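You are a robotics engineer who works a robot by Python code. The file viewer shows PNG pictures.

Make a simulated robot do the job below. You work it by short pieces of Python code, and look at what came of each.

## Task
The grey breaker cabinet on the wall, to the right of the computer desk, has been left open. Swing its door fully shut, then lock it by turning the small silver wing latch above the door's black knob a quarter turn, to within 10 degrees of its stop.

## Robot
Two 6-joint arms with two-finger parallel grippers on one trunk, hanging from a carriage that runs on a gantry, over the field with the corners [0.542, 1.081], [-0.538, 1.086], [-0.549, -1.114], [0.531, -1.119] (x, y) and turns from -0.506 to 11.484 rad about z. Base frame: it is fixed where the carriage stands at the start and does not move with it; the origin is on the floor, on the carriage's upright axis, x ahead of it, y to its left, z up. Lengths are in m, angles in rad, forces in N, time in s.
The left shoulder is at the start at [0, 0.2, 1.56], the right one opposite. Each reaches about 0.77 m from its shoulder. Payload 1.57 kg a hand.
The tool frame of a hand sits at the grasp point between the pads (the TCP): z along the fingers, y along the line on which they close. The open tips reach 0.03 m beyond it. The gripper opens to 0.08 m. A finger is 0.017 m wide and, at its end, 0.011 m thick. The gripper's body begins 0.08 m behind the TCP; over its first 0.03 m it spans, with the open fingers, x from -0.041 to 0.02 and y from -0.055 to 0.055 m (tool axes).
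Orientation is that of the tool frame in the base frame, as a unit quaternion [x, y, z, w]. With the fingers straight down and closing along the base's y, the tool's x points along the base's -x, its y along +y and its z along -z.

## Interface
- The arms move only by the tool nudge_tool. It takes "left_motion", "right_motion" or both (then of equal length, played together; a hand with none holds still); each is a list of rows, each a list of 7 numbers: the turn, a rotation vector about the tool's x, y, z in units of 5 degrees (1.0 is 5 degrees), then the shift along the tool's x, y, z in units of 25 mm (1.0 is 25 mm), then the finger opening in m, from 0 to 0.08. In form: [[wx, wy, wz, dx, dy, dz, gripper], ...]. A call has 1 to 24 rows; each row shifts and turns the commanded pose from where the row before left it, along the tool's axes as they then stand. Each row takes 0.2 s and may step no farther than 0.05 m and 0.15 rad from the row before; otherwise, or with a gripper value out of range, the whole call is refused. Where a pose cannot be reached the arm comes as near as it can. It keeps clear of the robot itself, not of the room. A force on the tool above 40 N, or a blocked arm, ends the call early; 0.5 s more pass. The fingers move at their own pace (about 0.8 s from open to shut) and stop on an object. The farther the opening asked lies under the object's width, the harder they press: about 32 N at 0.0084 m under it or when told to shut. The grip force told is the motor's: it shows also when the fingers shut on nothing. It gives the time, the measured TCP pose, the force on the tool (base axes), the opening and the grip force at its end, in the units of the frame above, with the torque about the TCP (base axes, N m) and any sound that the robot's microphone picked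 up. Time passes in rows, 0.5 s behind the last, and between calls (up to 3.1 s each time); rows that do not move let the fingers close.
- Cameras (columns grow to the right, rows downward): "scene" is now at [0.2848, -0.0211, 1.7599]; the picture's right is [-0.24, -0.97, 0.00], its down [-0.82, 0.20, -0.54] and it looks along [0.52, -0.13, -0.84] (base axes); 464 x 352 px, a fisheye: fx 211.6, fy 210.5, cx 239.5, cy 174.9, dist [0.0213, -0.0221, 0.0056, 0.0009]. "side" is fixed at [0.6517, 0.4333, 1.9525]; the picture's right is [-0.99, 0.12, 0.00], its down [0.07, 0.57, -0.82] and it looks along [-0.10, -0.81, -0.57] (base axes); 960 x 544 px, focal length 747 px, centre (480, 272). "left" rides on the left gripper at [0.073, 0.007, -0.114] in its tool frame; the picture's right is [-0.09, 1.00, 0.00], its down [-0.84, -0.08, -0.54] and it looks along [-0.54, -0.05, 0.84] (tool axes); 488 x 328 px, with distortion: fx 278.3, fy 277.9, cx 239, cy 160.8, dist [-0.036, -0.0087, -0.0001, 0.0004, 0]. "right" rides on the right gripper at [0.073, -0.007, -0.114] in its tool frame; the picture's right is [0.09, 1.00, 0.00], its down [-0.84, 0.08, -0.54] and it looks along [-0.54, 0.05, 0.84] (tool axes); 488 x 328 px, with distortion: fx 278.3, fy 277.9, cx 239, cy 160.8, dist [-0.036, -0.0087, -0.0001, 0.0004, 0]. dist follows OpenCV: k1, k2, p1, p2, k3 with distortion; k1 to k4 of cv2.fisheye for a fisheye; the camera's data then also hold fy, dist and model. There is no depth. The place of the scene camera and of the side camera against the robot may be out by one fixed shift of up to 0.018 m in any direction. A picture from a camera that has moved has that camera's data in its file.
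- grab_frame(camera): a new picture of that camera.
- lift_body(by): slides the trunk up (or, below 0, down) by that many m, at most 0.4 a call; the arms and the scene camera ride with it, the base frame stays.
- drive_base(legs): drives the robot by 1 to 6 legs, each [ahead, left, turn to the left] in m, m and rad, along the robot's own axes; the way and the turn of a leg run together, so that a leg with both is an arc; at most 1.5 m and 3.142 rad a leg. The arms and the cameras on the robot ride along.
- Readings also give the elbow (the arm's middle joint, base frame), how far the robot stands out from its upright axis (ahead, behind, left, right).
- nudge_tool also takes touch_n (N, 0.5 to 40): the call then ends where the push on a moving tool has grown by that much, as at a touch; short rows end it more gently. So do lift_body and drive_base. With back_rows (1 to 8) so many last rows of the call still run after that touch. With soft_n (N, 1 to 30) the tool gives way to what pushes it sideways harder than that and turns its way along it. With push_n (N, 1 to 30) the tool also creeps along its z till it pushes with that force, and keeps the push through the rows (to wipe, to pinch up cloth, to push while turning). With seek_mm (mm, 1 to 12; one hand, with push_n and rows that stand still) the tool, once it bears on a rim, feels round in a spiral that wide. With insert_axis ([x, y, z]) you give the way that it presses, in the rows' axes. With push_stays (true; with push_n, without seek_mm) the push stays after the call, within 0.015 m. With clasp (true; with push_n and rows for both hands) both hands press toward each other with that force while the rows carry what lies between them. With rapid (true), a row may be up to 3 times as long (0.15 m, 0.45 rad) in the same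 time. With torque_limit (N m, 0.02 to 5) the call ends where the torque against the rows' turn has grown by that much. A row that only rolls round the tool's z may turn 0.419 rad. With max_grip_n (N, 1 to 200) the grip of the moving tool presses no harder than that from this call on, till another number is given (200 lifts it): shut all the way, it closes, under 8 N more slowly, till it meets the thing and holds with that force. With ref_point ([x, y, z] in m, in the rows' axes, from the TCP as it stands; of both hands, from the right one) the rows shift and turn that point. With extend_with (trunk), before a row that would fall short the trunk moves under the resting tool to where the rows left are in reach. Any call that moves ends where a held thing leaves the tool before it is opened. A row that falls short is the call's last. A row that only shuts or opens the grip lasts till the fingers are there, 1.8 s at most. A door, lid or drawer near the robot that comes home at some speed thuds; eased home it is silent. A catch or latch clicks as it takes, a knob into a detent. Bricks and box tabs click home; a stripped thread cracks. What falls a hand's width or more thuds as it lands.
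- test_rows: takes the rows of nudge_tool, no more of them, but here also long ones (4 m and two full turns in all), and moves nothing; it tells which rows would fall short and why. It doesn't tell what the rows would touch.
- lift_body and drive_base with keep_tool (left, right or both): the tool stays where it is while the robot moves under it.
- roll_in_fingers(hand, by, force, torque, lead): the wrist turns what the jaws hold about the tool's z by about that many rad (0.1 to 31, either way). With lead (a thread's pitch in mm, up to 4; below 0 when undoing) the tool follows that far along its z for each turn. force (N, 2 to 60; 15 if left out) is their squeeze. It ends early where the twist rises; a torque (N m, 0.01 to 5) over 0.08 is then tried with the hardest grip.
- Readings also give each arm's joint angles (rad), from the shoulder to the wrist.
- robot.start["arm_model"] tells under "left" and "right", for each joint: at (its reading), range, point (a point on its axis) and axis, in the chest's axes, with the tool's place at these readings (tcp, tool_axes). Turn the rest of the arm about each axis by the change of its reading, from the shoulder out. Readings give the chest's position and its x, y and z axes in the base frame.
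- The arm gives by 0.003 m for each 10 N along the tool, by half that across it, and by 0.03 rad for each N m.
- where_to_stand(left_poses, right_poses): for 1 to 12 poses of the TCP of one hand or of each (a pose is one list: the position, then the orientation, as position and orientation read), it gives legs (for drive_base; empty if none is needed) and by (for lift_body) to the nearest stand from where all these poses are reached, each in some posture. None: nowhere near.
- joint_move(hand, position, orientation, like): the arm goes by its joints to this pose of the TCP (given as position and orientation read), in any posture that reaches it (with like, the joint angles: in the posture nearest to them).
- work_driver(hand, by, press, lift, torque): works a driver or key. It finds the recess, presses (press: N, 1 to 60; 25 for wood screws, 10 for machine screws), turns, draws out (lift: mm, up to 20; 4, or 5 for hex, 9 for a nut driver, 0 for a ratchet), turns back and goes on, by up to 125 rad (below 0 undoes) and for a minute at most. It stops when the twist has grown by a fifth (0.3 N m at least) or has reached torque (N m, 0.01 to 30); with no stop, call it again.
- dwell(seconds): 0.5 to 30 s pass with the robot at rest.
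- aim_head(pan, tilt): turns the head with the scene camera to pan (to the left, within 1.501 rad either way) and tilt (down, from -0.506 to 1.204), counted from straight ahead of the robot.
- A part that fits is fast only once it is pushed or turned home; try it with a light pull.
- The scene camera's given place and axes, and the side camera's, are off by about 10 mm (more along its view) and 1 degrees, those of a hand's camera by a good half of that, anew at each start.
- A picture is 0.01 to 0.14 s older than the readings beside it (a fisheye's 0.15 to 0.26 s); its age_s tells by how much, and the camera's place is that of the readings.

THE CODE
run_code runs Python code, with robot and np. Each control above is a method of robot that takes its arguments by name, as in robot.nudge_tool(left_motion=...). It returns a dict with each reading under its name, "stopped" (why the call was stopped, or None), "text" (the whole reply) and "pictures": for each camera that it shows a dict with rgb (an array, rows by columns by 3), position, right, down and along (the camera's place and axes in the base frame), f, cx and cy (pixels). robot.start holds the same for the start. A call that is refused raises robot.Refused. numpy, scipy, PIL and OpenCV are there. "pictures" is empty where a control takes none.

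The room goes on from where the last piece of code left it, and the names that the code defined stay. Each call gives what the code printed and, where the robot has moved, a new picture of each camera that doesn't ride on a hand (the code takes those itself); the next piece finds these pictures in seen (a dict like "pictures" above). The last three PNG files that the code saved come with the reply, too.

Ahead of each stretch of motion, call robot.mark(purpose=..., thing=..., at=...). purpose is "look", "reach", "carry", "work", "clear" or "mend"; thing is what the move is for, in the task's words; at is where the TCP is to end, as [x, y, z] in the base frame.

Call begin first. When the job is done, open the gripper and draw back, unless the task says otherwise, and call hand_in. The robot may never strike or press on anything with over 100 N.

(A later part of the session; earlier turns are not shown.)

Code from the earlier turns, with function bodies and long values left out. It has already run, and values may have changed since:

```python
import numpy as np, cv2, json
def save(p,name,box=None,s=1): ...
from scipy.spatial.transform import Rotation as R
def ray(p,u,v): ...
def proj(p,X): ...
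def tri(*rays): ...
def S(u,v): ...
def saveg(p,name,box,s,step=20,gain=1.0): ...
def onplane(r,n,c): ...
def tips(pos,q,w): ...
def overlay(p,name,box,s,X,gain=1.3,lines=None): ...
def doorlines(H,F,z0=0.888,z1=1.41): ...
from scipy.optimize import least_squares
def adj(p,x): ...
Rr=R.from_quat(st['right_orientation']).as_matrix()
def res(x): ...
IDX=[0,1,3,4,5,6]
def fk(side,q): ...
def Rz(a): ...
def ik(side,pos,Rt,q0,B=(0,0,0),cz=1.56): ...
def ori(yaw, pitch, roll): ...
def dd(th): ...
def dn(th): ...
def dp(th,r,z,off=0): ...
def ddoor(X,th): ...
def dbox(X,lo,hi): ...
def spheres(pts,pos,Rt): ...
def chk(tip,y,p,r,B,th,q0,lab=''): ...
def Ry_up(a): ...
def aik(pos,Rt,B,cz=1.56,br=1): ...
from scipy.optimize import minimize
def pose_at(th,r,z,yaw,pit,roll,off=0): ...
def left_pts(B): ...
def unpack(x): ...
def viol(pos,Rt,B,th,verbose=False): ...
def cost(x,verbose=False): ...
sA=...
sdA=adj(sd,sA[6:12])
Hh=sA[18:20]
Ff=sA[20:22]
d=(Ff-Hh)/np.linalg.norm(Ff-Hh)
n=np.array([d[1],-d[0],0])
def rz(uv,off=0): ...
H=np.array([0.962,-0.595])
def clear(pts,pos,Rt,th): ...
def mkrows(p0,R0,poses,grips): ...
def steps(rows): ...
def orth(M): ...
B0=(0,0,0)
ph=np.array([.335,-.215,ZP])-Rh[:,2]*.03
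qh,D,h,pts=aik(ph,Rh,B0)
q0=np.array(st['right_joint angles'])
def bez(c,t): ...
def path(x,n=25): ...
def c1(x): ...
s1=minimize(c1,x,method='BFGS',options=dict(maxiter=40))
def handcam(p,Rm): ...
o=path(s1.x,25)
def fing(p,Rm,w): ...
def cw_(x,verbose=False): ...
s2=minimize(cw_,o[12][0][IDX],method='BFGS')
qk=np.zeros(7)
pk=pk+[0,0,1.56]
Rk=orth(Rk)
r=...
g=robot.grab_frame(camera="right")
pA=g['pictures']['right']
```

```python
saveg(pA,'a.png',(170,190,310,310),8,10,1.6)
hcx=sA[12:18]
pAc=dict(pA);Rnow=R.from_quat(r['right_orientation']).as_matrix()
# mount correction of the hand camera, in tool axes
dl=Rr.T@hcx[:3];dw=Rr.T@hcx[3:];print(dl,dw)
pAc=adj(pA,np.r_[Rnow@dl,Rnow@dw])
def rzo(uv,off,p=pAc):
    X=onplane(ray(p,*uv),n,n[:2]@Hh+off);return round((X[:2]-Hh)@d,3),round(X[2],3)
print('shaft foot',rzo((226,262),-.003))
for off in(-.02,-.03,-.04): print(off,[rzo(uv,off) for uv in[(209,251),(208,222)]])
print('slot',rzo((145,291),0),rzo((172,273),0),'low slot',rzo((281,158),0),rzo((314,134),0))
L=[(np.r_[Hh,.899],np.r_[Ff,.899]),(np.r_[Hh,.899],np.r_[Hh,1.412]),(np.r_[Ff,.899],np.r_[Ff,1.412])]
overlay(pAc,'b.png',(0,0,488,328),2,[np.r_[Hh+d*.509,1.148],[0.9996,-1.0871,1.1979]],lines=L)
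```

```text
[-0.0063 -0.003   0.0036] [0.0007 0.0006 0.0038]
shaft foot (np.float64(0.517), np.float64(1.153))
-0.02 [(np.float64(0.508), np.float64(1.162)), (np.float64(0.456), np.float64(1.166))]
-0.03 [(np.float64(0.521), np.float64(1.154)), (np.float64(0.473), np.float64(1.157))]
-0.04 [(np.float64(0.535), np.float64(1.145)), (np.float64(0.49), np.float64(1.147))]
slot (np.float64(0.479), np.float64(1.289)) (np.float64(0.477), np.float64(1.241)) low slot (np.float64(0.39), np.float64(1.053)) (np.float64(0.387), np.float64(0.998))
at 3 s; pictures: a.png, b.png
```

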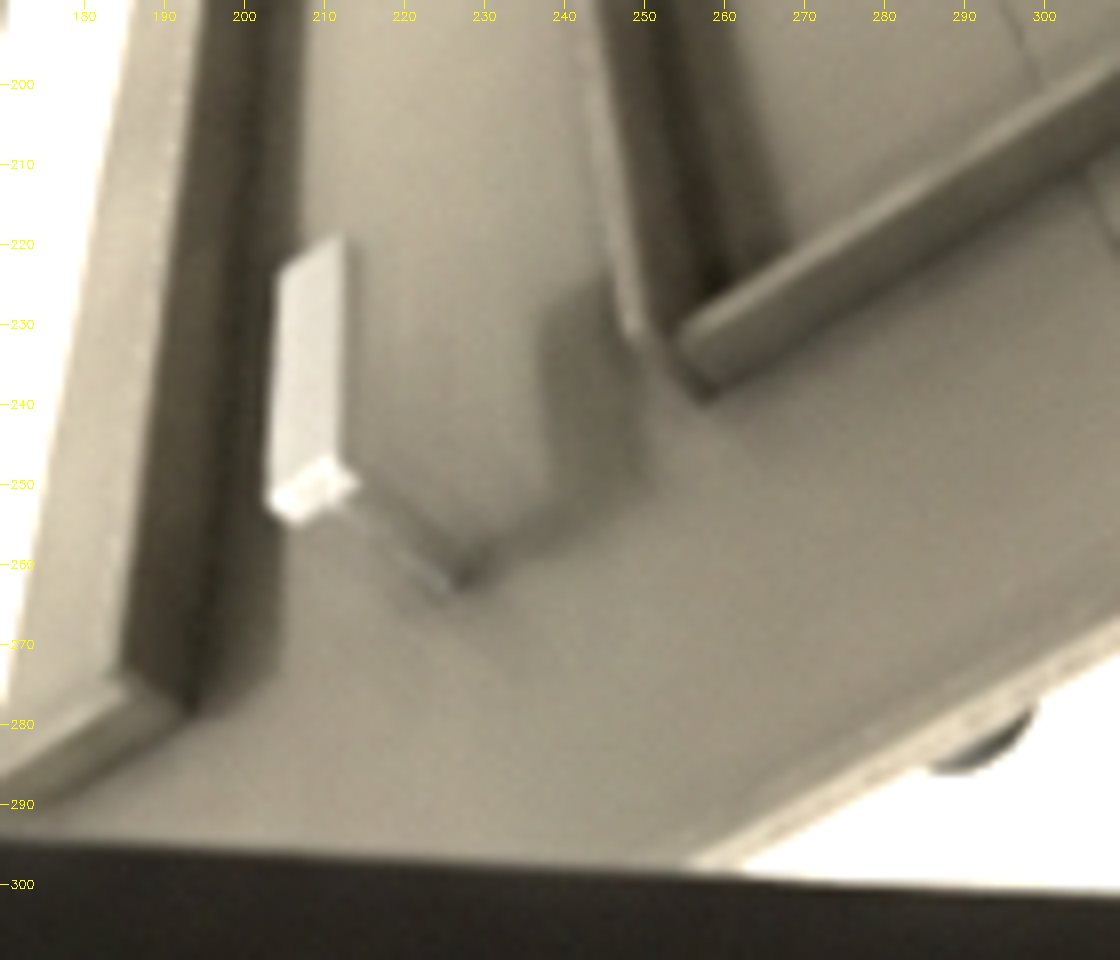

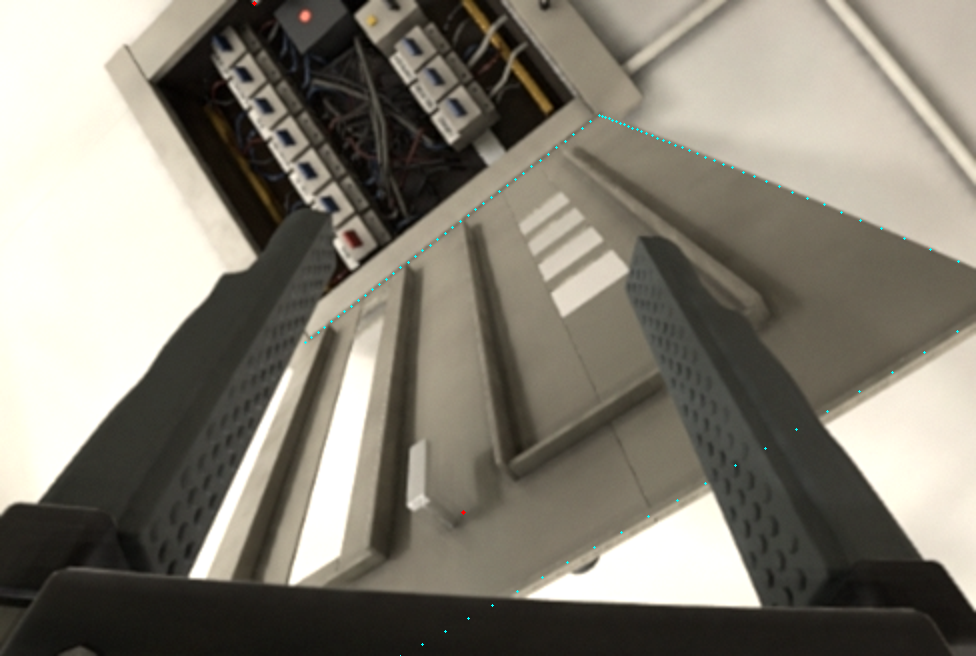

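```python
H=Hh.copy();WD=0.572
def cur(r,s='right'): return np.array(r[s+'_position']),R.from_quat(r[s+'_orientation']).as_matrix()
from scipy.spatial.transform import Slerp
def lerp(p0,R0,p1,R1,n):
    sl=Slerp([0,1],R.from_matrix([R0,R1]))
    return [(p0+(p1-p0)*t,sl(t).as_matrix()) for t in np.linspace(0,1,n+1)[1:]]
pN,RN=cur(r)
for dy in(.2,.25,.3,.35,.4):
    pt=np.array([.515,-.2-dy,1.15]);Rt=ori(0,0,-90)
    rows=mkrows(pN,RN,lerp(pN,RN,pt,Rt,14),.08)
    print(dy,aik(pt,Rt,B0)[1],robot.test_rows(right_motion=rows)['text'])
```

```text
0.2 0.5407033937381938 every row is in reach
0.25 0.5611596564258697 right hand would fall short: row 10, 11, 12, 13 (row 10: the arm is stretched; short by 0.007 m and 0.035 rad; the last pose is in reach with the trunk moved by -0.1 m; with extend_with the robot looks for a place from which the rows are in reach)
0.3 0.5851838685404787 right hand would fall short: row 7, 9, 10, 11, 12, 13, 14 (row 7: the arm is stretched; short by 0.008 m and 0.035 rad; the last pose is in reach with the trunk moved by -0.15 m; with extend_with the robot looks for a place from which the rows are in reach)
0.35 0.6123562361893607 right hand would fall short: row 6, 7, 8, 9, 10, 11, 12, 13, 14 (row 6: the arm is stretched; short by 0.017 m and 0.07 rad; the last pose is in reach with the trunk moved by -0.2 m; with extend_with the robot looks for a place from which the rows are in reach)
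0.4 0.6422773232802168 right hand would fall short: row 5, 6, 7, 8, 9, 10, 11, 12, 13, 14 (row 5: the arm is stretched; short by 0.018 m and 0.052 rad; the last pose is in reach with the trunk moved by -0.2 m; with extend_with the robot looks for a place from which the rows are in reach)
at 3 s; pictures: scene, side
```

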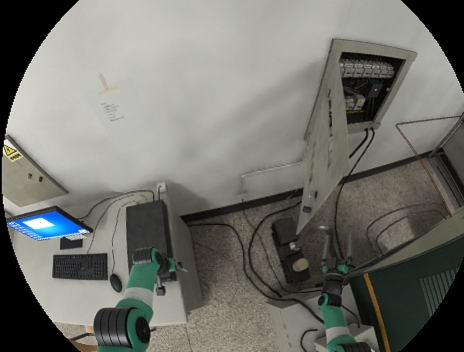

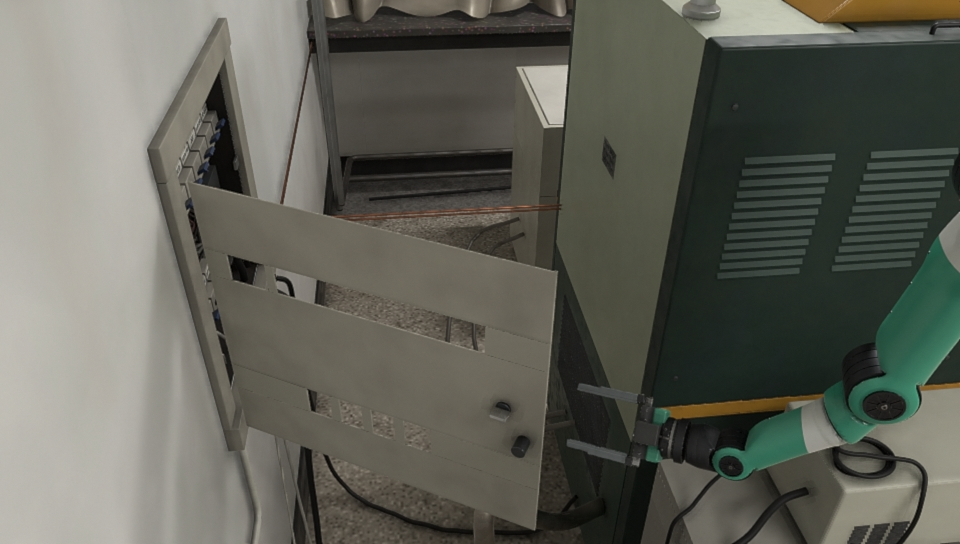

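```python
def viol(pos,Rt,B,th,verbose=False):
    q,D,h,pts=aik(pos,Rt,B);cd,cm,cw=clear(pts,pos,Rt,th)
    Lp=left_pts(B);lw=(0.96-Lp[:,0]-Lp[:,3]).min();lm=(dbox(Lp[:,:3],[-1,-1.4,0],[.225,-.52,1.8])-Lp[:,3]).min();ld=(ddoor(Lp[:5,:3],th)-Lp[:5,3]).min()
    v=[D-.52,.16-h,(abs(q[0])-1.7)*.2,(q[3]-2.45)*.2,(abs(q[4])-1.8)*.1,(q[5]-1.7)*.2,(.36-q[5])*.2,(-1.0-q[1])*.2,.05-cd,.08-cm,.04-cw,.06-lw,.08-lm,.06-ld]
    if verbose: print('th %.0f'%th,'tcp',np.round(pos,3),'q',np.round(q[IDX],2),'D %.3f h %.2f'%(D,h),'clr',np.round([cd,cm,cw,lw,lm,ld],3))
    return np.sum(np.maximum(v,0)**2)
def cost(x,verbose=False):
    B1,B2,t1,K=unpack(x);ZP=x[19];ths=np.array([120,(120+t1)/2,t1,0]);c=0
    def at_(th):
        k=[np.interp(-th,-ths,K[:,j]) for j in range(3)];return k
    for th in np.linspace(120,t1,7):
        r,y,p=at_(th);c+=viol(*pose_at(th,r,ZP,y,p,0),B1,th,verbose)+(max(abs(y+th)-50,0)*.003)**2
    r,y,p=at_(t1)
    for f in np.linspace(0,1,8)[1:-1]: c+=viol(*pose_at(t1,r,ZP,y,p,0),B1+(B2-B1)*f,t1,verbose)
    for th in np.linspace(t1,0,6):
        r,y,p=at_(th);c+=viol(*pose_at(th,r,ZP,y,p,0),B2,th,verbose)+(max(abs(y+th)-50,0)*.003)**2
    reg=5*np.abs(np.diff(K[:,0])).sum()+.002*np.abs(np.diff(K[:,1:],axis=0)).sum()+np.hypot(*B1[:2])+np.hypot(*(B2-B1)[:2])+np.hypot(*(B2[:2]-[.42,-.77]))+(0.5-K[3,0])+.002*abs(K[3,1])+.002*abs(K[3,2])
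    if verbose: print(c,reg)
    return c*1e4+reg
x0=np.r_[.39,0,0,.41,-.55,0,.66,.32,-.8,0,.32,-.65,0,.32,-.5,0,.32,0,0,1.15]
bd=[(.2,.52),(-.3,.3),(0,0),(.3,.52),(-1,-.3),(0,0),(.2,.9)]+[(.25,.47),(-1.4,.4),(-.15,.15)]*4+[(1.12,1.18)]
s3=minimize(cost,x0,method='SLSQP',bounds=bd,options=dict(maxiter=100))
print(unpack(s3.x),s3.x[19]);cost(s3.x,True)
```

```text
(array([ 0.4109, -0.0011,  0.    ]), array([ 0.4181, -0.4073,  0.    ]), np.float64(63.34028989803674), array([[  0.2949, -85.127 ,  -6.9105],
       [  0.295 , -62.2643,  -6.9796],
       [  0.2951, -61.9875,  -3.2074],
       [  0.2952, -32.4082,   0.0846]])) 1.18
th 120 tcp [ 0.701 -0.412  1.176] q [-0.04  0.1   1.12  1.44  1.57 -1.22] D 0.492 h 0.27 clr [0.05  0.315 0.214 0.069 0.285 0.449]
th 111 tcp [ 0.677 -0.457  1.176] q [ 0.17 -0.08  1.33  1.32  1.24 -1.18] D 0.466 h 0.22 clr [0.053 0.315 0.252 0.069 0.285 0.529]
th 101 tcp [ 0.66  -0.505  1.176] q [ 0.5  -0.16  1.41  1.08  0.84 -1.  ] D 0.455 h 0.20 clr [0.056 0.314 0.282 0.069 0.285 0.617]
th 92 tcp [ 0.651 -0.554  1.176] q [ 0.86 -0.13  1.38  0.5   0.5  -0.47] D 0.460 h 0.21 clr [0.059 0.303 0.305 0.069 0.285 0.71 ]
th 82 tcp [ 0.653 -0.603  1.177] q [ 0.98 -0.    1.27  0.27  0.42 -0.25] D 0.474 h 0.25 clr [0.073 0.287 0.303 0.069 0.285 0.738]
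th 73 tcp [ 0.663 -0.65   1.178] q [ 1.04  0.15  1.1   0.11  0.4  -0.11] D 0.495 h 0.29 clr [0.084 0.272 0.292 0.069 0.285 0.739]
th 63 tcp [ 0.681 -0.695  1.178] q [ 1.06  0.35  0.83  0.04  0.45 -0.04] D 0.520 h 0.34 clr [0.092 0.266 0.274 0.069 0.285 0.739]
th 63 tcp [ 0.681 -0.695  1.178] q [ 0.97  0.13  1.15  0.33  0.36 -0.31] D 0.489 h 0.29 clr [0.092 0.249 0.274 0.068 0.235 0.681]
th 63 tcp [ 0.681 -0.695  1.178] q [ 0.84 -0.03  1.35  0.69  0.39 -0.67] D 0.463 h 0.24 clr [0.092 0.221 0.274 0.067 0.188 0.624]
th 63 tcp [ 0.681 -0.695  1.178] q [ 0.65 -0.17  1.49  0.99  0.53 -0.95] D 0.443 h 0.20 clr [0.092 0.179 0.274 0.066 0.148 0.567]
th 63 tcp [ 0.681 -0.695  1.178] q [ 0.38 -0.26  1.57  1.2   0.76 -1.12] D 0.431 h 0.17 clr [0.092 0.126 0.274 0.065 0.116 0.51 ]
th 63 tcp [ 0.681 -0.695  1.178] q [ 0.04 -0.3   1.6   1.36  1.08 -1.23] D 0.425 h 0.16 clr [0.092 0.082 0.274 0.064 0.098 0.453]
th 63 tcp [ 0.681 -0.695  1.178] q [-0.32 -0.28  1.58  1.47  1.42 -1.29] D 0.428 h 0.17 clr [0.092 0.089 0.274 0.063 0.097 0.397]
th 63 tcp [ 0.681 -0.695  1.178] q [-0.61 -0.2   1.52  1.55  1.7  -1.32] D 0.439 h 0.19 clr [0.092 0.116 0.274 0.062 0.098 0.341]
th 51 tcp [ 0.714 -0.752  1.179] q [-0.24 -0.26  1.58  1.44  1.24 -1.29] D 0.429 h 0.18 clr [0.088 0.095 0.252 0.062 0.098 0.341]
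th 38 tcp [ 0.758 -0.799  1.179] q [ 0.1  -0.19  1.54  1.31  0.81 -1.23] D 0.436 h 0.20 clr [0.082 0.113 0.218 0.062 0.098 0.341]
th 25 tcp [ 0.811 -0.835  1.179] q [ 0.3  -0.04  1.41  1.15  0.52 -1.1 ] D 0.456 h 0.24 clr [0.074 0.138 0.174 0.062 0.098 0.341]
th 13 tcp [ 0.871 -0.859  1.18 ] q [ 0.39  0.15  1.18  0.87  0.37 -0.84] D 0.485 h 0.30 clr [0.065 0.138 0.124 0.062 0.098 0.341]
th 0 tcp [ 0.934 -0.868  1.18 ] q [ 0.41  0.39  0.83  0.43  0.38 -0.41] D 0.520 h 0.36 clr [0.054 0.138 0.07  0.062 0.098 0.341]
5.8551750263074484e-08 1.570623689196998
at 3 s; pictures: none, as the robot has not moved
```

```python
def ease(n,a=.25):
    t=np.linspace(0,1,1001);v=np.minimum(1,np.minimum(t,1-t)/a+.15);s_=np.r_[0,np.cumsum((v[1:]+v[:-1])/2)];s_/=s_[-1]
    return np.interp(np.linspace(0,1,n+1)[1:],t,s_)
def lerpe(p0,R0,p1,R1,n,a=.25):
    sl=Slerp([0,1],R.from_matrix([R0,R1]))
    return [(p0+(p1-p0)*t,sl(min(t,1)).as_matrix()) for t in ease(n,a)]
def report(poses,B,th,w=0):
    ths=np.broadcast_to(th,len(poses))
    for (p,Rm),t in zip(poses,ths):
        q,D,h,pts=aik(p,Rm,B);print('th %.1f'%t,np.round(p,3),np.round(q[IDX],2),'D %.3f h %.2f'%(D,h),np.round(clear(pts,p,Rm,t),3),'f %.3f'%ddoor(fing(p,Rm,w),t).min())
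Rh=ori(-50,-5,0);ph=np.array([.352,-.232,1.175])-Rh[:,2]*.03
posesB=lerpe(pN,RN,ph,Rh,11)
report(posesB,B0,120,.04)
rowsB=mkrows(pN,RN,posesB,0.0);print(steps(rowsB));print(robot.test_rows(right_motion=rowsB)['text'])
for x in np.linspace(0,.41,8): report([(ph+[x,0,0],Rh)],(x,0,0),120)
```

```text
th 120.0 [ 0.359 -0.391  1.048] [ 0.38  0.    0.82  0.33  0.66 -1.05] D 0.521 h 0.19 [0.136 0.122 0.647] f 0.114
th 120.0 [ 0.357 -0.377  1.058] [ 0.29 -0.04  0.9   0.51  0.68 -1.13] D 0.514 h 0.18 [0.136 0.12  0.647] f 0.104
th 120.0 [ 0.354 -0.356  1.072] [ 0.15 -0.08  0.99  0.75  0.75 -1.22] D 0.506 h 0.17 [0.138 0.121 0.646] f 0.091
th 120.0 [ 0.351 -0.335  1.086] [-0.01 -0.11  1.07  0.96  0.85 -1.3 ] D 0.498 h 0.17 [0.143 0.127 0.646] f 0.083
th 120.0 [ 0.348 -0.314  1.101] [-0.16 -0.12  1.13  1.12  0.98 -1.34] D 0.492 h 0.18 [0.151 0.135 0.645] f 0.079
th 120.0 [ 0.345 -0.293  1.115] [-0.3  -0.12  1.17  1.25  1.11 -1.35] D 0.487 h 0.18 [0.161 0.144 0.645] f 0.081
th 120.0 [ 0.342 -0.272  1.129] [-0.43 -0.11  1.21  1.35  1.25 -1.34] D 0.482 h 0.20 [0.174 0.151 0.644] f 0.088
th 120.0 [ 0.339 -0.251  1.144] [-0.54 -0.08  1.23  1.41  1.38 -1.32] D 0.480 h 0.21 [0.188 0.159 0.644] f 0.099
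th 120.0 [ 0.336 -0.231  1.158] [-0.63 -0.04  1.24  1.46  1.5  -1.29] D 0.478 h 0.23 [0.202 0.17  0.644] f 0.112
th 120.0 [ 0.334 -0.216  1.168] [-0.69 -0.01  1.25  1.48  1.57 -1.27] D 0.477 h 0.24 [0.214 0.178 0.644] f 0.122
th 120.0 [ 0.333 -0.209  1.172] [-0.71  0.01  1.25  1.49  1.61 -1.26] D 0.477 h 0.25 [0.219 0.181 0.644] f 0.127
(np.float64(0.1014429600127385), np.float64(0.025579122854499172))
every row is in reach
th 120.0 [ 0.333 -0.209  1.172] [-0.71  0.01  1.25  1.49  1.61 -1.26] D 0.477 h 0.25 [0.219 0.181 0.644] f 0.131
th 120.0 [ 0.391 -0.209  1.172] [-0.71  0.01  1.25  1.49  1.61 -1.26] D 0.477 h 0.25 [0.183 0.196 0.585] f 0.089
th 120.0 [ 0.45  -0.209  1.172] [-0.71  0.01  1.25  1.49  1.61 -1.26] D 0.477 h 0.25 [0.144 0.222 0.527] f 0.068
th 120.0 [ 0.509 -0.209  1.172] [-0.71  0.01  1.25  1.49  1.61 -1.26] D 0.477 h 0.25 [0.118 0.256 0.468] f 0.088
th 120.0 [ 0.567 -0.209  1.172] [-0.71  0.01  1.25  1.49  1.61 -1.26] D 0.477 h 0.25 [0.113 0.266 0.41 ] f 0.117
th 120.0 [ 0.626 -0.209  1.172] [-0.71  0.01  1.25  1.49  1.61 -1.26] D 0.477 h 0.25 [0.13  0.273 0.351] f 0.147
th 120.0 [ 0.684 -0.209  1.172] [-0.71  0.01  1.25  1.49  1.61 -1.26] D 0.477 h 0.25 [0.097 0.289 0.292] f 0.176
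th 120.0 [ 0.743 -0.209  1.172] [-0.71  0.01  1.25  1.49  1.61 -1.26] D 0.477 h 0.25 [0.067 0.315 0.234] f 0.205
at 3 s; pictures: scene, side
```

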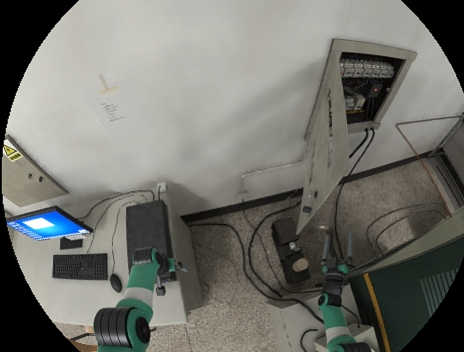

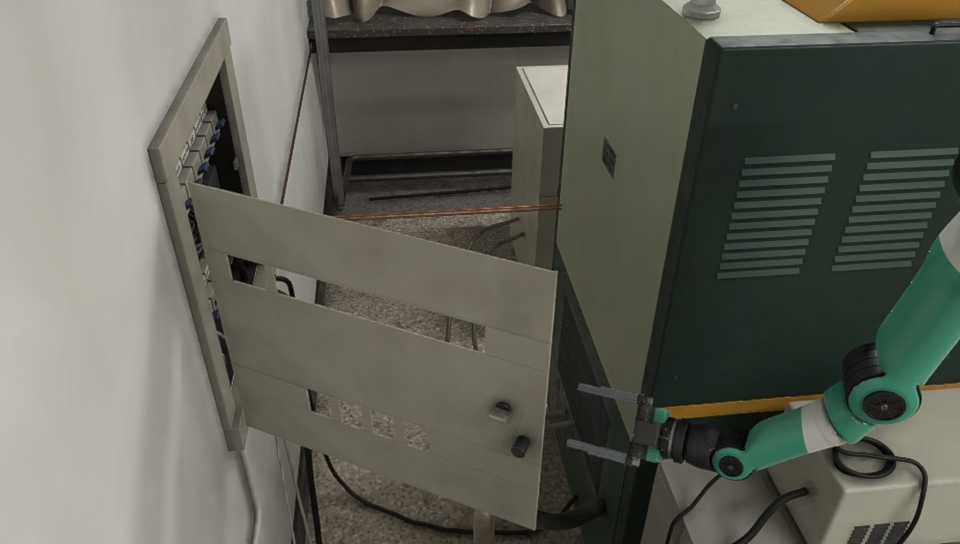

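```python
robot.mark(purpose="reach",thing="cabinet door",at=[float(v) for v in ph+[.41,0,0]])
r=robot.nudge_tool(right_motion=mkrows(pN,RN,posesB,0.004))
def brief(r):
    for k in('stopped','time','right_position','right_orientation','right_ft_force','right_wrist_torque','right_width','right_gripper_force','right_joint angles','robot x, y, heading','chest position'): print(k,r.get(k))
    for k in r:
        if 'sound' in k or 'heard' in k or 'mean' in k: print(k,r[k])
brief(r)
p,Rm=cur(r)
if r['stopped'] is None and np.linalg.norm(p-ph)<.01:
    r=robot.drive_base(legs=[[0.405,0.0,0.0]]);print(r['text'])
```

```text
stopped None
time 5.2
right_position [0.3325, -0.2087, 1.171]
right_orientation [0.285, 0.613, -0.313, 0.667]
right_ft_force [0.0, 0.3, -1.1]
right_wrist_torque [-0.01, 0.02, 0.01]
right_width 0.005
right_gripper_force 0.1
right_joint angles [-0.71, 0.003, 0.0, 1.25, 1.492, 1.611, -1.258]
robot x, y, heading [0.0004, 0.0016, 0.005]
chest position [-0.0003, -0.0009, 1.5596]
time: 7.8
left_position: [0.8243, 0.2027, 0.9997]
left_orientation: [-0.002, 1.0, 0.0, -0.002]
left_ft_force: [-0.3, -0.9, -0.1]
left_wrist_torque: [0.0, -0.01, 0.01]
left_width: 0.08
left_gripper_force: 0.1
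left_joint angles: [0.0, 0.88, 0.0, 0.04, 0.0, -0.925, 0.0]
left_elbow: [0.6567, 0.2019, 1.3935]
right_position: [0.7362, -0.2078, 1.1709]
right_orientation: [0.283, 0.614, -0.311, 0.669]
right_ft_force: [0.8, 0.5, -0.3]
right_wrist_torque: [0.0, 0.0, 0.03]
right_width: 0.005
right_gripper_force: 0.1
right_joint angles: [-0.71, 0.005, 0.0, 1.248, 1.491, 1.609, -1.258]
right_elbow: [0.4314, -0.1778, 1.2553]
trunk travel left (down, up): [-0.559, 0.077]
robot x, y, heading: [0.4067, 0.0003, 0.003]
stands out: [0.462, 0.094, 0.263, 0.289]
chest position: [0.4041, 0.0006, 1.559]
chest axes: [[1.0, 0.0042, -0.0001], [-0.0042, 1.0, 0.0], [0.0001, 0.0, 1.0]]
head pan, tilt: [-0.244, 1.002]
at 8 s; pictures: scene, side
```

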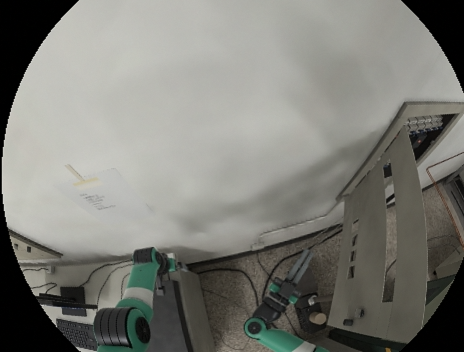

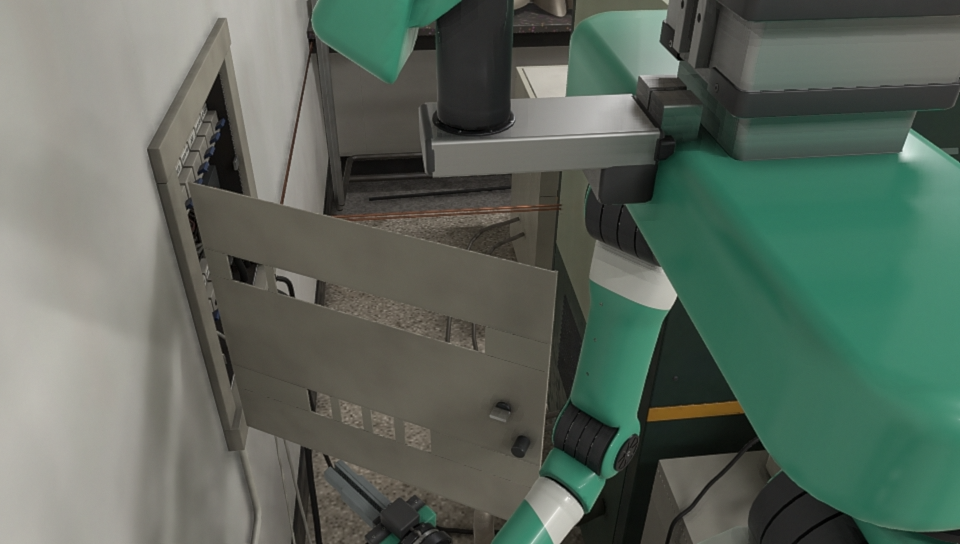

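```python
def base(r):
    c=r['chest position'];a=np.array(r['chest axes']);return (c[0],c[1],float(np.arctan2(a[0][1],a[0][0])))
Bn=base(r);print(Bn)
pN,RN=cur(r);tip0=pN+RN[:,2]*.03
RP=.295;ZP=1.18
KT=[126,120,92,63,0];KY=[-84,-83,-63,-60,-28];KP=[-7,-7,-7,-4,0]
def arcpose(th,off=0,roll=0):
    y=np.interp(-th,-np.array(KT),KY);p_=np.interp(-th,-np.array(KT),KP)
    return pose_at(th,RP,ZP,y,p_,roll,off)
pa,Ra=arcpose(125);ta=pa+Ra[:,2]*.03
tan=-np.r_[dn(125),0];Lh=np.linalg.norm(ta-tip0)
sl=Slerp([0,1],R.from_matrix([RN,Ra]))
poses=[];ths=[]
for t in [.07,.21,.39,.57,.73,.85,.94,1.0]:
    T=(2*t**3-3*t*t+1)*tip0+(t**3-2*t*t+t)*(ta-tip0)+(-2*t**3+3*t*t)*ta+(t**3-t*t)*tan*Lh*.9
    Rm=sl(t).as_matrix();poses.append((T-Rm[:,2]*.03,Rm));ths.append(120)
dth=np.array([2.2,2.2,2.6,3.4,4.2,4.8,5,5,5,5,5,4.8,4.4,3.8,2.8,1.6]);dth*=62/dth.sum()
for th in 125-np.cumsum(dth):
    poses.append(arcpose(th));ths.append(min(th,120))
report(poses,Bn,ths,.005)
rowsC=mkrows(pN,RN,poses,0.004);print(len(rowsC),steps(rowsC));print(robot.test_rows(right_motion=rowsC)['text'])
posesC=poses
```

```text
(0.4041, 0.0006, 0.004199975304261379)
th 120.0 [ 0.735 -0.221  1.171] [-0.68  0.    1.25  1.49  1.62 -1.26] D 0.478 h 0.25 [0.069 0.313 0.238] f 0.188
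th 120.0 [ 0.733 -0.247  1.172] [-0.59  0.01  1.24  1.49  1.62 -1.25] D 0.479 h 0.25 [0.068 0.313 0.232] f 0.162
th 120.0 [ 0.733 -0.282  1.174] [-0.47  0.03  1.21  1.48  1.61 -1.25] D 0.482 h 0.25 [0.066 0.313 0.221] f 0.129
th 120.0 [ 0.732 -0.317  1.175] [-0.35  0.06  1.17  1.47  1.59 -1.24] D 0.487 h 0.26 [0.063 0.313 0.211] f 0.097
th 120.0 [ 0.729 -0.347  1.176] [-0.25  0.1   1.12  1.46  1.59 -1.23] D 0.492 h 0.27 [0.061 0.313 0.205] f 0.068
th 120.0 [ 0.724 -0.368  1.176] [-0.18  0.13  1.08  1.46  1.6  -1.21] D 0.497 h 0.28 [0.058 0.313 0.202] f 0.047
th 120.0 [ 0.719 -0.382  1.176] [-0.13  0.15  1.06  1.46  1.61 -1.2 ] D 0.500 h 0.28 [0.057 0.313 0.202] f 0.031
th 120.0 [ 0.714 -0.391  1.176] [-0.1   0.16  1.04  1.46  1.61 -1.2 ] D 0.501 h 0.29 [0.055 0.313 0.203] f 0.021
th 120.0 [ 0.708 -0.4    1.176] [-0.07  0.12  1.09  1.44  1.58 -1.21] D 0.496 h 0.28 [0.054 0.313 0.21 ] f 0.009
th 120.0 [ 0.702 -0.41   1.176] [-0.04  0.09  1.13  1.43  1.54 -1.21] D 0.492 h 0.27 [0.049 0.313 0.217] f 0.002
th 118.0 [ 0.694 -0.422  1.176] [ 0.01  0.04  1.19  1.4   1.47 -1.21] D 0.485 h 0.26 [0.047 0.313 0.227] f 0.005
th 114.6 [ 0.685 -0.437  1.176] [ 0.08 -0.02  1.26  1.36  1.36 -1.2 ] D 0.476 h 0.24 [0.049 0.313 0.24 ] f 0.005
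th 110.4 [ 0.676 -0.458  1.176] [ 0.2  -0.08  1.33  1.3   1.21 -1.17] D 0.467 h 0.22 [0.051 0.313 0.255] f 0.005
th 105.5 [ 0.666 -0.482  1.176] [ 0.35 -0.13  1.38  1.2   1.01 -1.1 ] D 0.460 h 0.21 [0.053 0.312 0.271] f 0.005
th 100.5 [ 0.659 -0.508  1.176] [ 0.53 -0.15  1.39  1.05  0.81 -0.98] D 0.457 h 0.20 [0.056 0.313 0.285] f 0.004
th 95.5 [ 0.653 -0.534  1.176] [ 0.71 -0.14  1.38  0.81  0.62 -0.77] D 0.459 h 0.20 [0.058 0.31  0.296] f 0.004
th 90.5 [ 0.651 -0.56   1.176] [ 0.85 -0.1   1.35  0.53  0.5  -0.51] D 0.464 h 0.22 [0.062 0.299 0.304] f 0.004
th 85.5 [ 0.651 -0.586  1.177] [ 0.93 -0.03  1.29  0.38  0.45 -0.36] D 0.472 h 0.24 [0.068 0.29  0.304] f 0.003
th 80.5 [ 0.654 -0.612  1.177] [ 0.99  0.04  1.21  0.23  0.43 -0.22] D 0.481 h 0.26 [0.075 0.281 0.302] f 0.003
th 75.6 [ 0.659 -0.636  1.177] [ 1.03  0.12  1.12  0.11  0.42 -0.11] D 0.492 h 0.28 [0.08  0.272 0.298] f 0.002
th 71.2 [ 0.665 -0.658  1.177] [ 1.05  0.2   1.02  0.03  0.43 -0.03] D 0.504 h 0.30 [0.084 0.265 0.293] f 0.002
th 67.4 [ 0.672 -0.677  1.178] [ 1.07  0.28  0.9  -0.02  0.46  0.02] D 0.514 h 0.32 [0.087 0.261 0.287] f 0.001
th 64.6 [ 0.678 -0.69   1.178] [ 1.08  0.35  0.8  -0.05  0.49  0.04] D 0.522 h 0.34 [0.089 0.26  0.281] f 0.001
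th 63.0 [ 0.681 -0.697  1.178] [ 1.08  0.4   0.73 -0.06  0.51  0.05] D 0.527 h 0.35 [0.09  0.259 0.278] f 0.000
24 (np.float64(0.10742159975021835), np.float64(0.03528838403830542))
every row is in reach
at 8 s; pictures: scene, side
```

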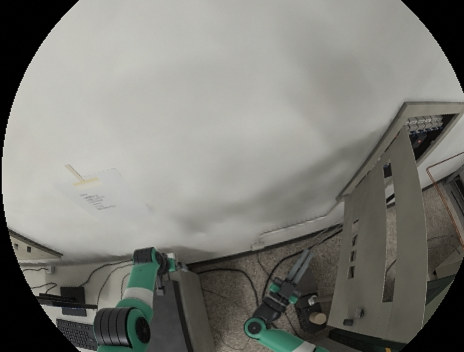

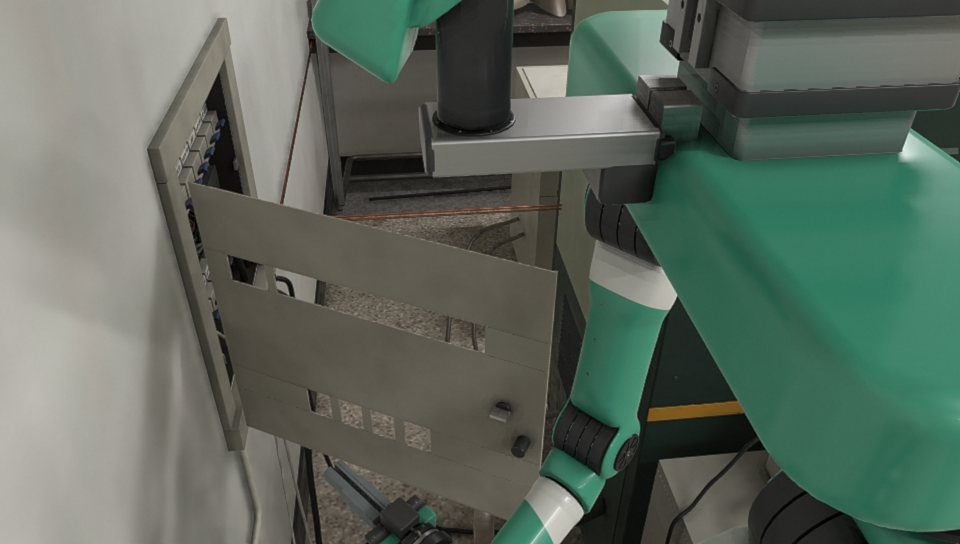

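```python
robot.mark(purpose="work",thing="cabinet door",at=[float(v) for v in posesC[-1][0]])
r=robot.nudge_tool(right_motion=rowsC);print(r['text'])
g=robot.grab_frame(camera="right");save(g['pictures']['right'],'a.png',None,2)
```

```text
time: 13.0
left_position: [0.8246, 0.2015, 0.9989]
left_orientation: [-0.002, 1.0, 0.0, -0.001]
left_ft_force: [1.0, 0.8, 0.6]
left_wrist_torque: [0.02, 0.01, -0.02]
left_width: 0.08
left_gripper_force: 0.1
left_joint angles: [0.0, 0.881, 0.0, 0.04, 0.0, -0.923, 0.0]
left_elbow: [0.6579, 0.2028, 1.3922]
right_position: [0.6811, -0.6973, 1.18]
right_orientation: [0.342, 0.59, -0.366, 0.633]
right_ft_force: [-0.2, 0.2, -0.5]
right_wrist_torque: [0.01, -0.03, 0.02]
right_width: 0.005
right_gripper_force: 0.1
right_joint angles: [1.082, 0.387, 0.0, 0.752, -0.061, 0.501, 0.056]
right_elbow: [0.4766, -0.3262, 1.2919]
right joints allow a turn about the tool's z of: [2.967, -2.967]
trunk travel left (down, up): [-0.559, 0.077]
robot x, y, heading: [0.4071, 0.0003, 0.003]
stands out: [0.463, 0.094, 0.263, 0.733]
chest position: [0.4045, 0.0007, 1.559]
chest axes: [[1.0, 0.0042, 0.0], [-0.0042, 1.0, 0.0], [0.0, 0.0, 1.0]]
head pan, tilt: [-0.244, 1.002]
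at 13 s; pictures: scene, side, a.png
```

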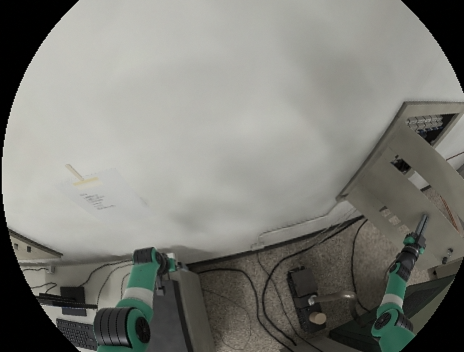

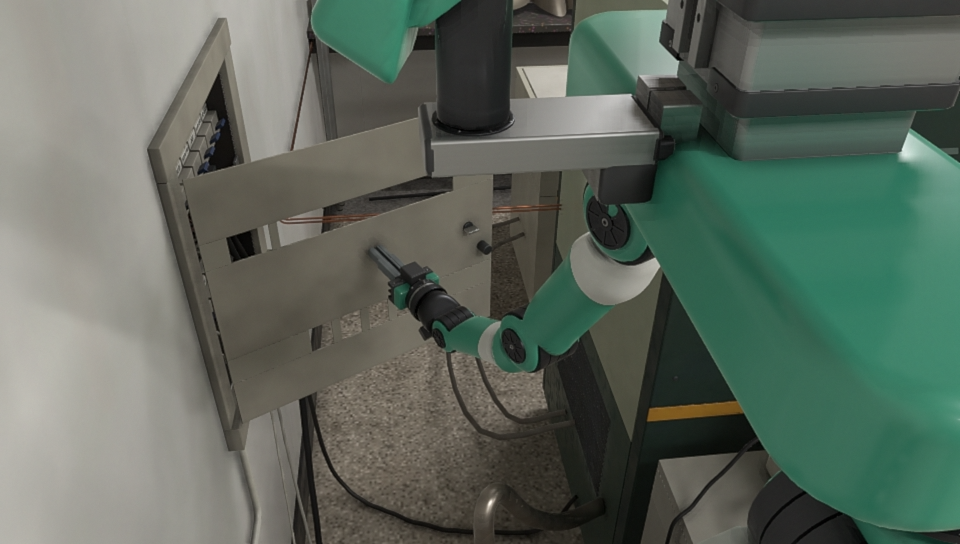

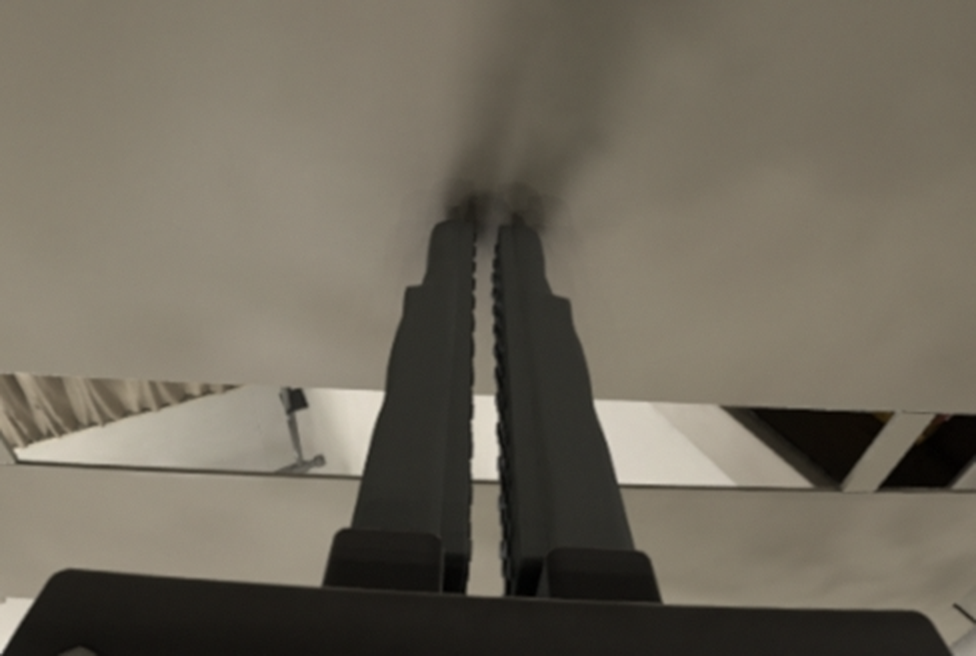

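```python
sd2=adj(seen['side'],sA[6:12])
saveg(sd2,'a.png',(160,100,520,450),3,20,1.4)
saveg(sd2,'b.png',(440,200,520,280),10,10,1.4)
saveg(sdA,'c.png',(470,385,550,465),10,10,1.4)
```

```text
at 13 s; pictures: a.png, b.png, c.png
```

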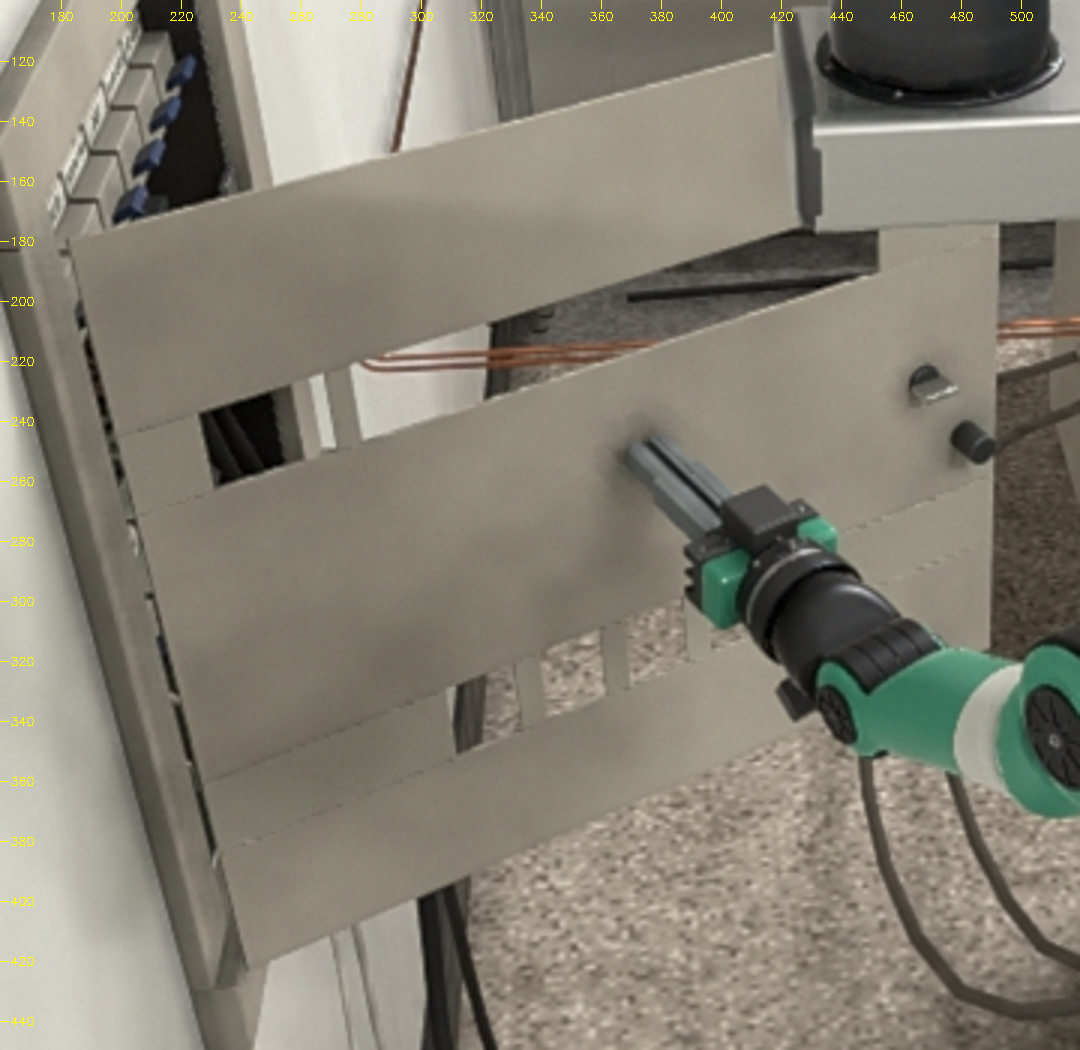

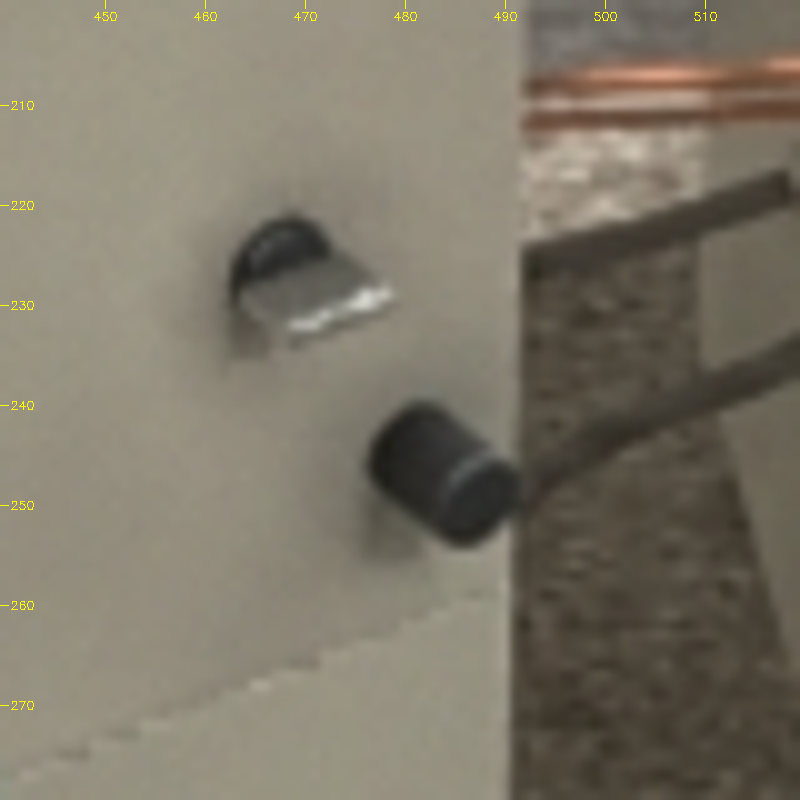

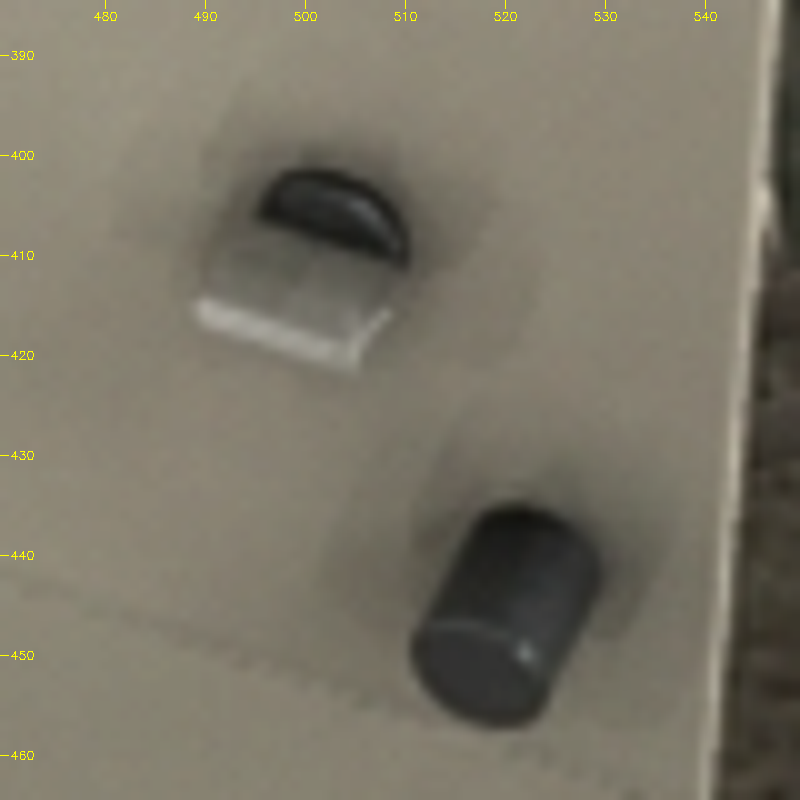

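```python
pairs=[((188.5,181),(182,180),1.412),((246.5,425),(242,423),.899),((226,253),(226,237),1.296),((232,279),(231.5,262),1.247),((485,352),(452,191.5),1.247),((306,388),(308.5,329),1.053),((503,409),(467.5,227),1.148)]
A=np.array([onplane(ray(sdA,*a),[0,0,1],z)[:2] for a,b,z in pairs]);Bq=np.array([onplane(ray(sdA,*b),[0,0,1],z)[:2] for a,b,z in pairs])
def f(x):
    c,s_=np.cos(x[2]),np.sin(x[2]);return (((A-x[:2])@np.array([[c,s_],[-s_,c]])+x[:2])-Bq).ravel()
sf=least_squares(f,[.96,-.59,1]);print(sf.x,np.degrees(sf.x[2]),np.round(sf.fun,4));print(A,Bq)
Hx=sf.x[:2];c,s_=np.cos(np.radians(120)),np.sin(np.radians(120))
print('closed',(A-Hx)@np.array([[c,s_],[-s_,c]])+Hx)
p,Rm=cur(r);tipn=p+Rm[:,2]*.03;th_now=120-np.degrees(sf.x[2]);print(th_now,'tip off door',(tipn[:2]-Bq.mean(0))@dn(th_now))
# wing corners (top face) at z=1.151
for uv in[(495,406.5),(510,411),(489,414.5),(505,419)]:
    X=onplane(ray(sdA,*uv),[0,0,1],1.151);print(round((X[:2]-Hh)@d,4),round((X[:2]-Hh)@n[:2],4))
for uv in[(521,441),(517.5,452)]:
    X=onplane(ray(sdA,*uv),[0,0,1],1.095);print('knob',round((X[:2]-Hh)@d,4),round((X[:2]-Hh)@n[:2],4))
```

```text
[ 0.9694 -0.5854  1.0217] 58.5373810450409 [-0.0009 -0.0021 -0.0013  0.0001  0.0009 -0.0003 -0.0002  0.0006 -0.0021
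 -0.0074 -0.0002  0.0017  0.0037  0.0074]
[[ 0.9592 -0.5905]
 [ 0.9602 -0.5893]
 [ 0.9228 -0.5688]
 [ 0.9222 -0.568 ]
 [ 0.5448 -0.3506]
 [ 0.8266 -0.5126]
 [ 0.5189 -0.3349]] [[ 0.9693 -0.5947]
 [ 0.9692 -0.5954]
 [ 0.93   -0.6162]
 [ 0.9302 -0.6171]
 [ 0.5497 -0.8176]
 [ 0.8329 -0.6709]
 [ 0.5169 -0.8463]]
closed [[ 0.979  -0.5916]
 [ 0.9774 -0.5914]
 [ 0.9784 -0.634 ]
 [ 0.978  -0.6349]
 [ 0.9784 -1.0704]
 [ 0.9778 -0.7455]
 [ 0.9778 -1.1007]]
61.4626189549591 tip off door 0.018174107303528378
0.497 0.0029
0.5204 0.0026
0.4951 0.0213
0.5196 0.0202
knob 0.5396 0.0014
knob 0.5423 0.0235
at 13 s; pictures: none, as the robot has not moved
```

```python
for f_ in np.linspace(0,1,6): report([(p,Rm)],(.4045+.011*f_,-.43*f_,0.004),62)
robot.mark(purpose="work",thing="cabinet door",at=[float(v) for v in p])
r=robot.drive_base(legs=[[0.009,-0.43,0.0]],keep_tool="right");print(r['text'])
```

```text
th 62.0 [ 0.681 -0.697  1.18 ] [ 1.08  0.38  0.76 -0.05  0.49  0.05] D 0.525 h 0.34 [0.097 0.259 0.278] f 0.005
th 62.0 [ 0.681 -0.697  1.18 ] [ 0.93  0.07  1.23  0.34  0.36 -0.33] D 0.479 h 0.27 [0.097 0.233 0.278] f 0.005
th 62.0 [ 0.681 -0.697  1.18 ] [ 0.69 -0.15  1.47  0.87  0.48 -0.83] D 0.446 h 0.21 [0.097 0.18  0.278] f 0.005
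th 62.0 [ 0.681 -0.697  1.18 ] [ 0.28 -0.29  1.58  1.21  0.84 -1.13] D 0.428 h 0.16 [0.097 0.101 0.278] f 0.005
th 62.0 [ 0.681 -0.697  1.18 ] [-0.25 -0.3   1.59  1.43  1.34 -1.27] D 0.427 h 0.16 [0.097 0.079 0.278] f 0.005
th 62.0 [ 0.681 -0.697  1.18 ] [-0.69 -0.18  1.49  1.55  1.75 -1.32] D 0.443 h 0.20 [0.097 0.121 0.278] f 0.005
time: 21.9
left_position: [0.8351, -0.215, 0.9991]
left_orientation: [-0.002, 1.0, 0.0, -0.002]
left_ft_force: [-1.0, 0.1, -0.6]
left_wrist_torque: [-0.03, -0.01, 0.02]
left_width: 0.08
left_gripper_force: 0.1
left_joint angles: [0.0, 0.881, 0.0, 0.04, 0.0, -0.923, 0.0]
left_elbow: [0.6691, -0.2156, 1.3926]
right_position: [0.6819, -0.6857, 1.18]
right_orientation: [0.343, 0.591, -0.366, 0.632]
right_ft_force: [0.3, 0.1, 0.3]
right_wrist_torque: [0.02, 0.0, 0.01]
right_width: 0.005
right_gripper_force: 0.2
right_joint angles: [-0.681, -0.18, 0.0, 1.494, 1.545, 1.745, -1.321]
right_elbow: [0.3996, -0.6292, 1.2553]
trunk travel left (down, up): [-0.559, 0.077]
robot x, y, heading: [0.4127, -0.4172, 0.005]
stands out: [0.463, 0.094, 0.263, 0.303]
chest position: [0.4158, -0.417, 1.5598]
chest axes: [[1.0, 0.0042, 0.0], [-0.0042, 1.0, 0.0001], [0.0, -0.0001, 1.0]]
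head pan, tilt: [-0.244, 1.002]
at 22 s; pictures: scene, side
```

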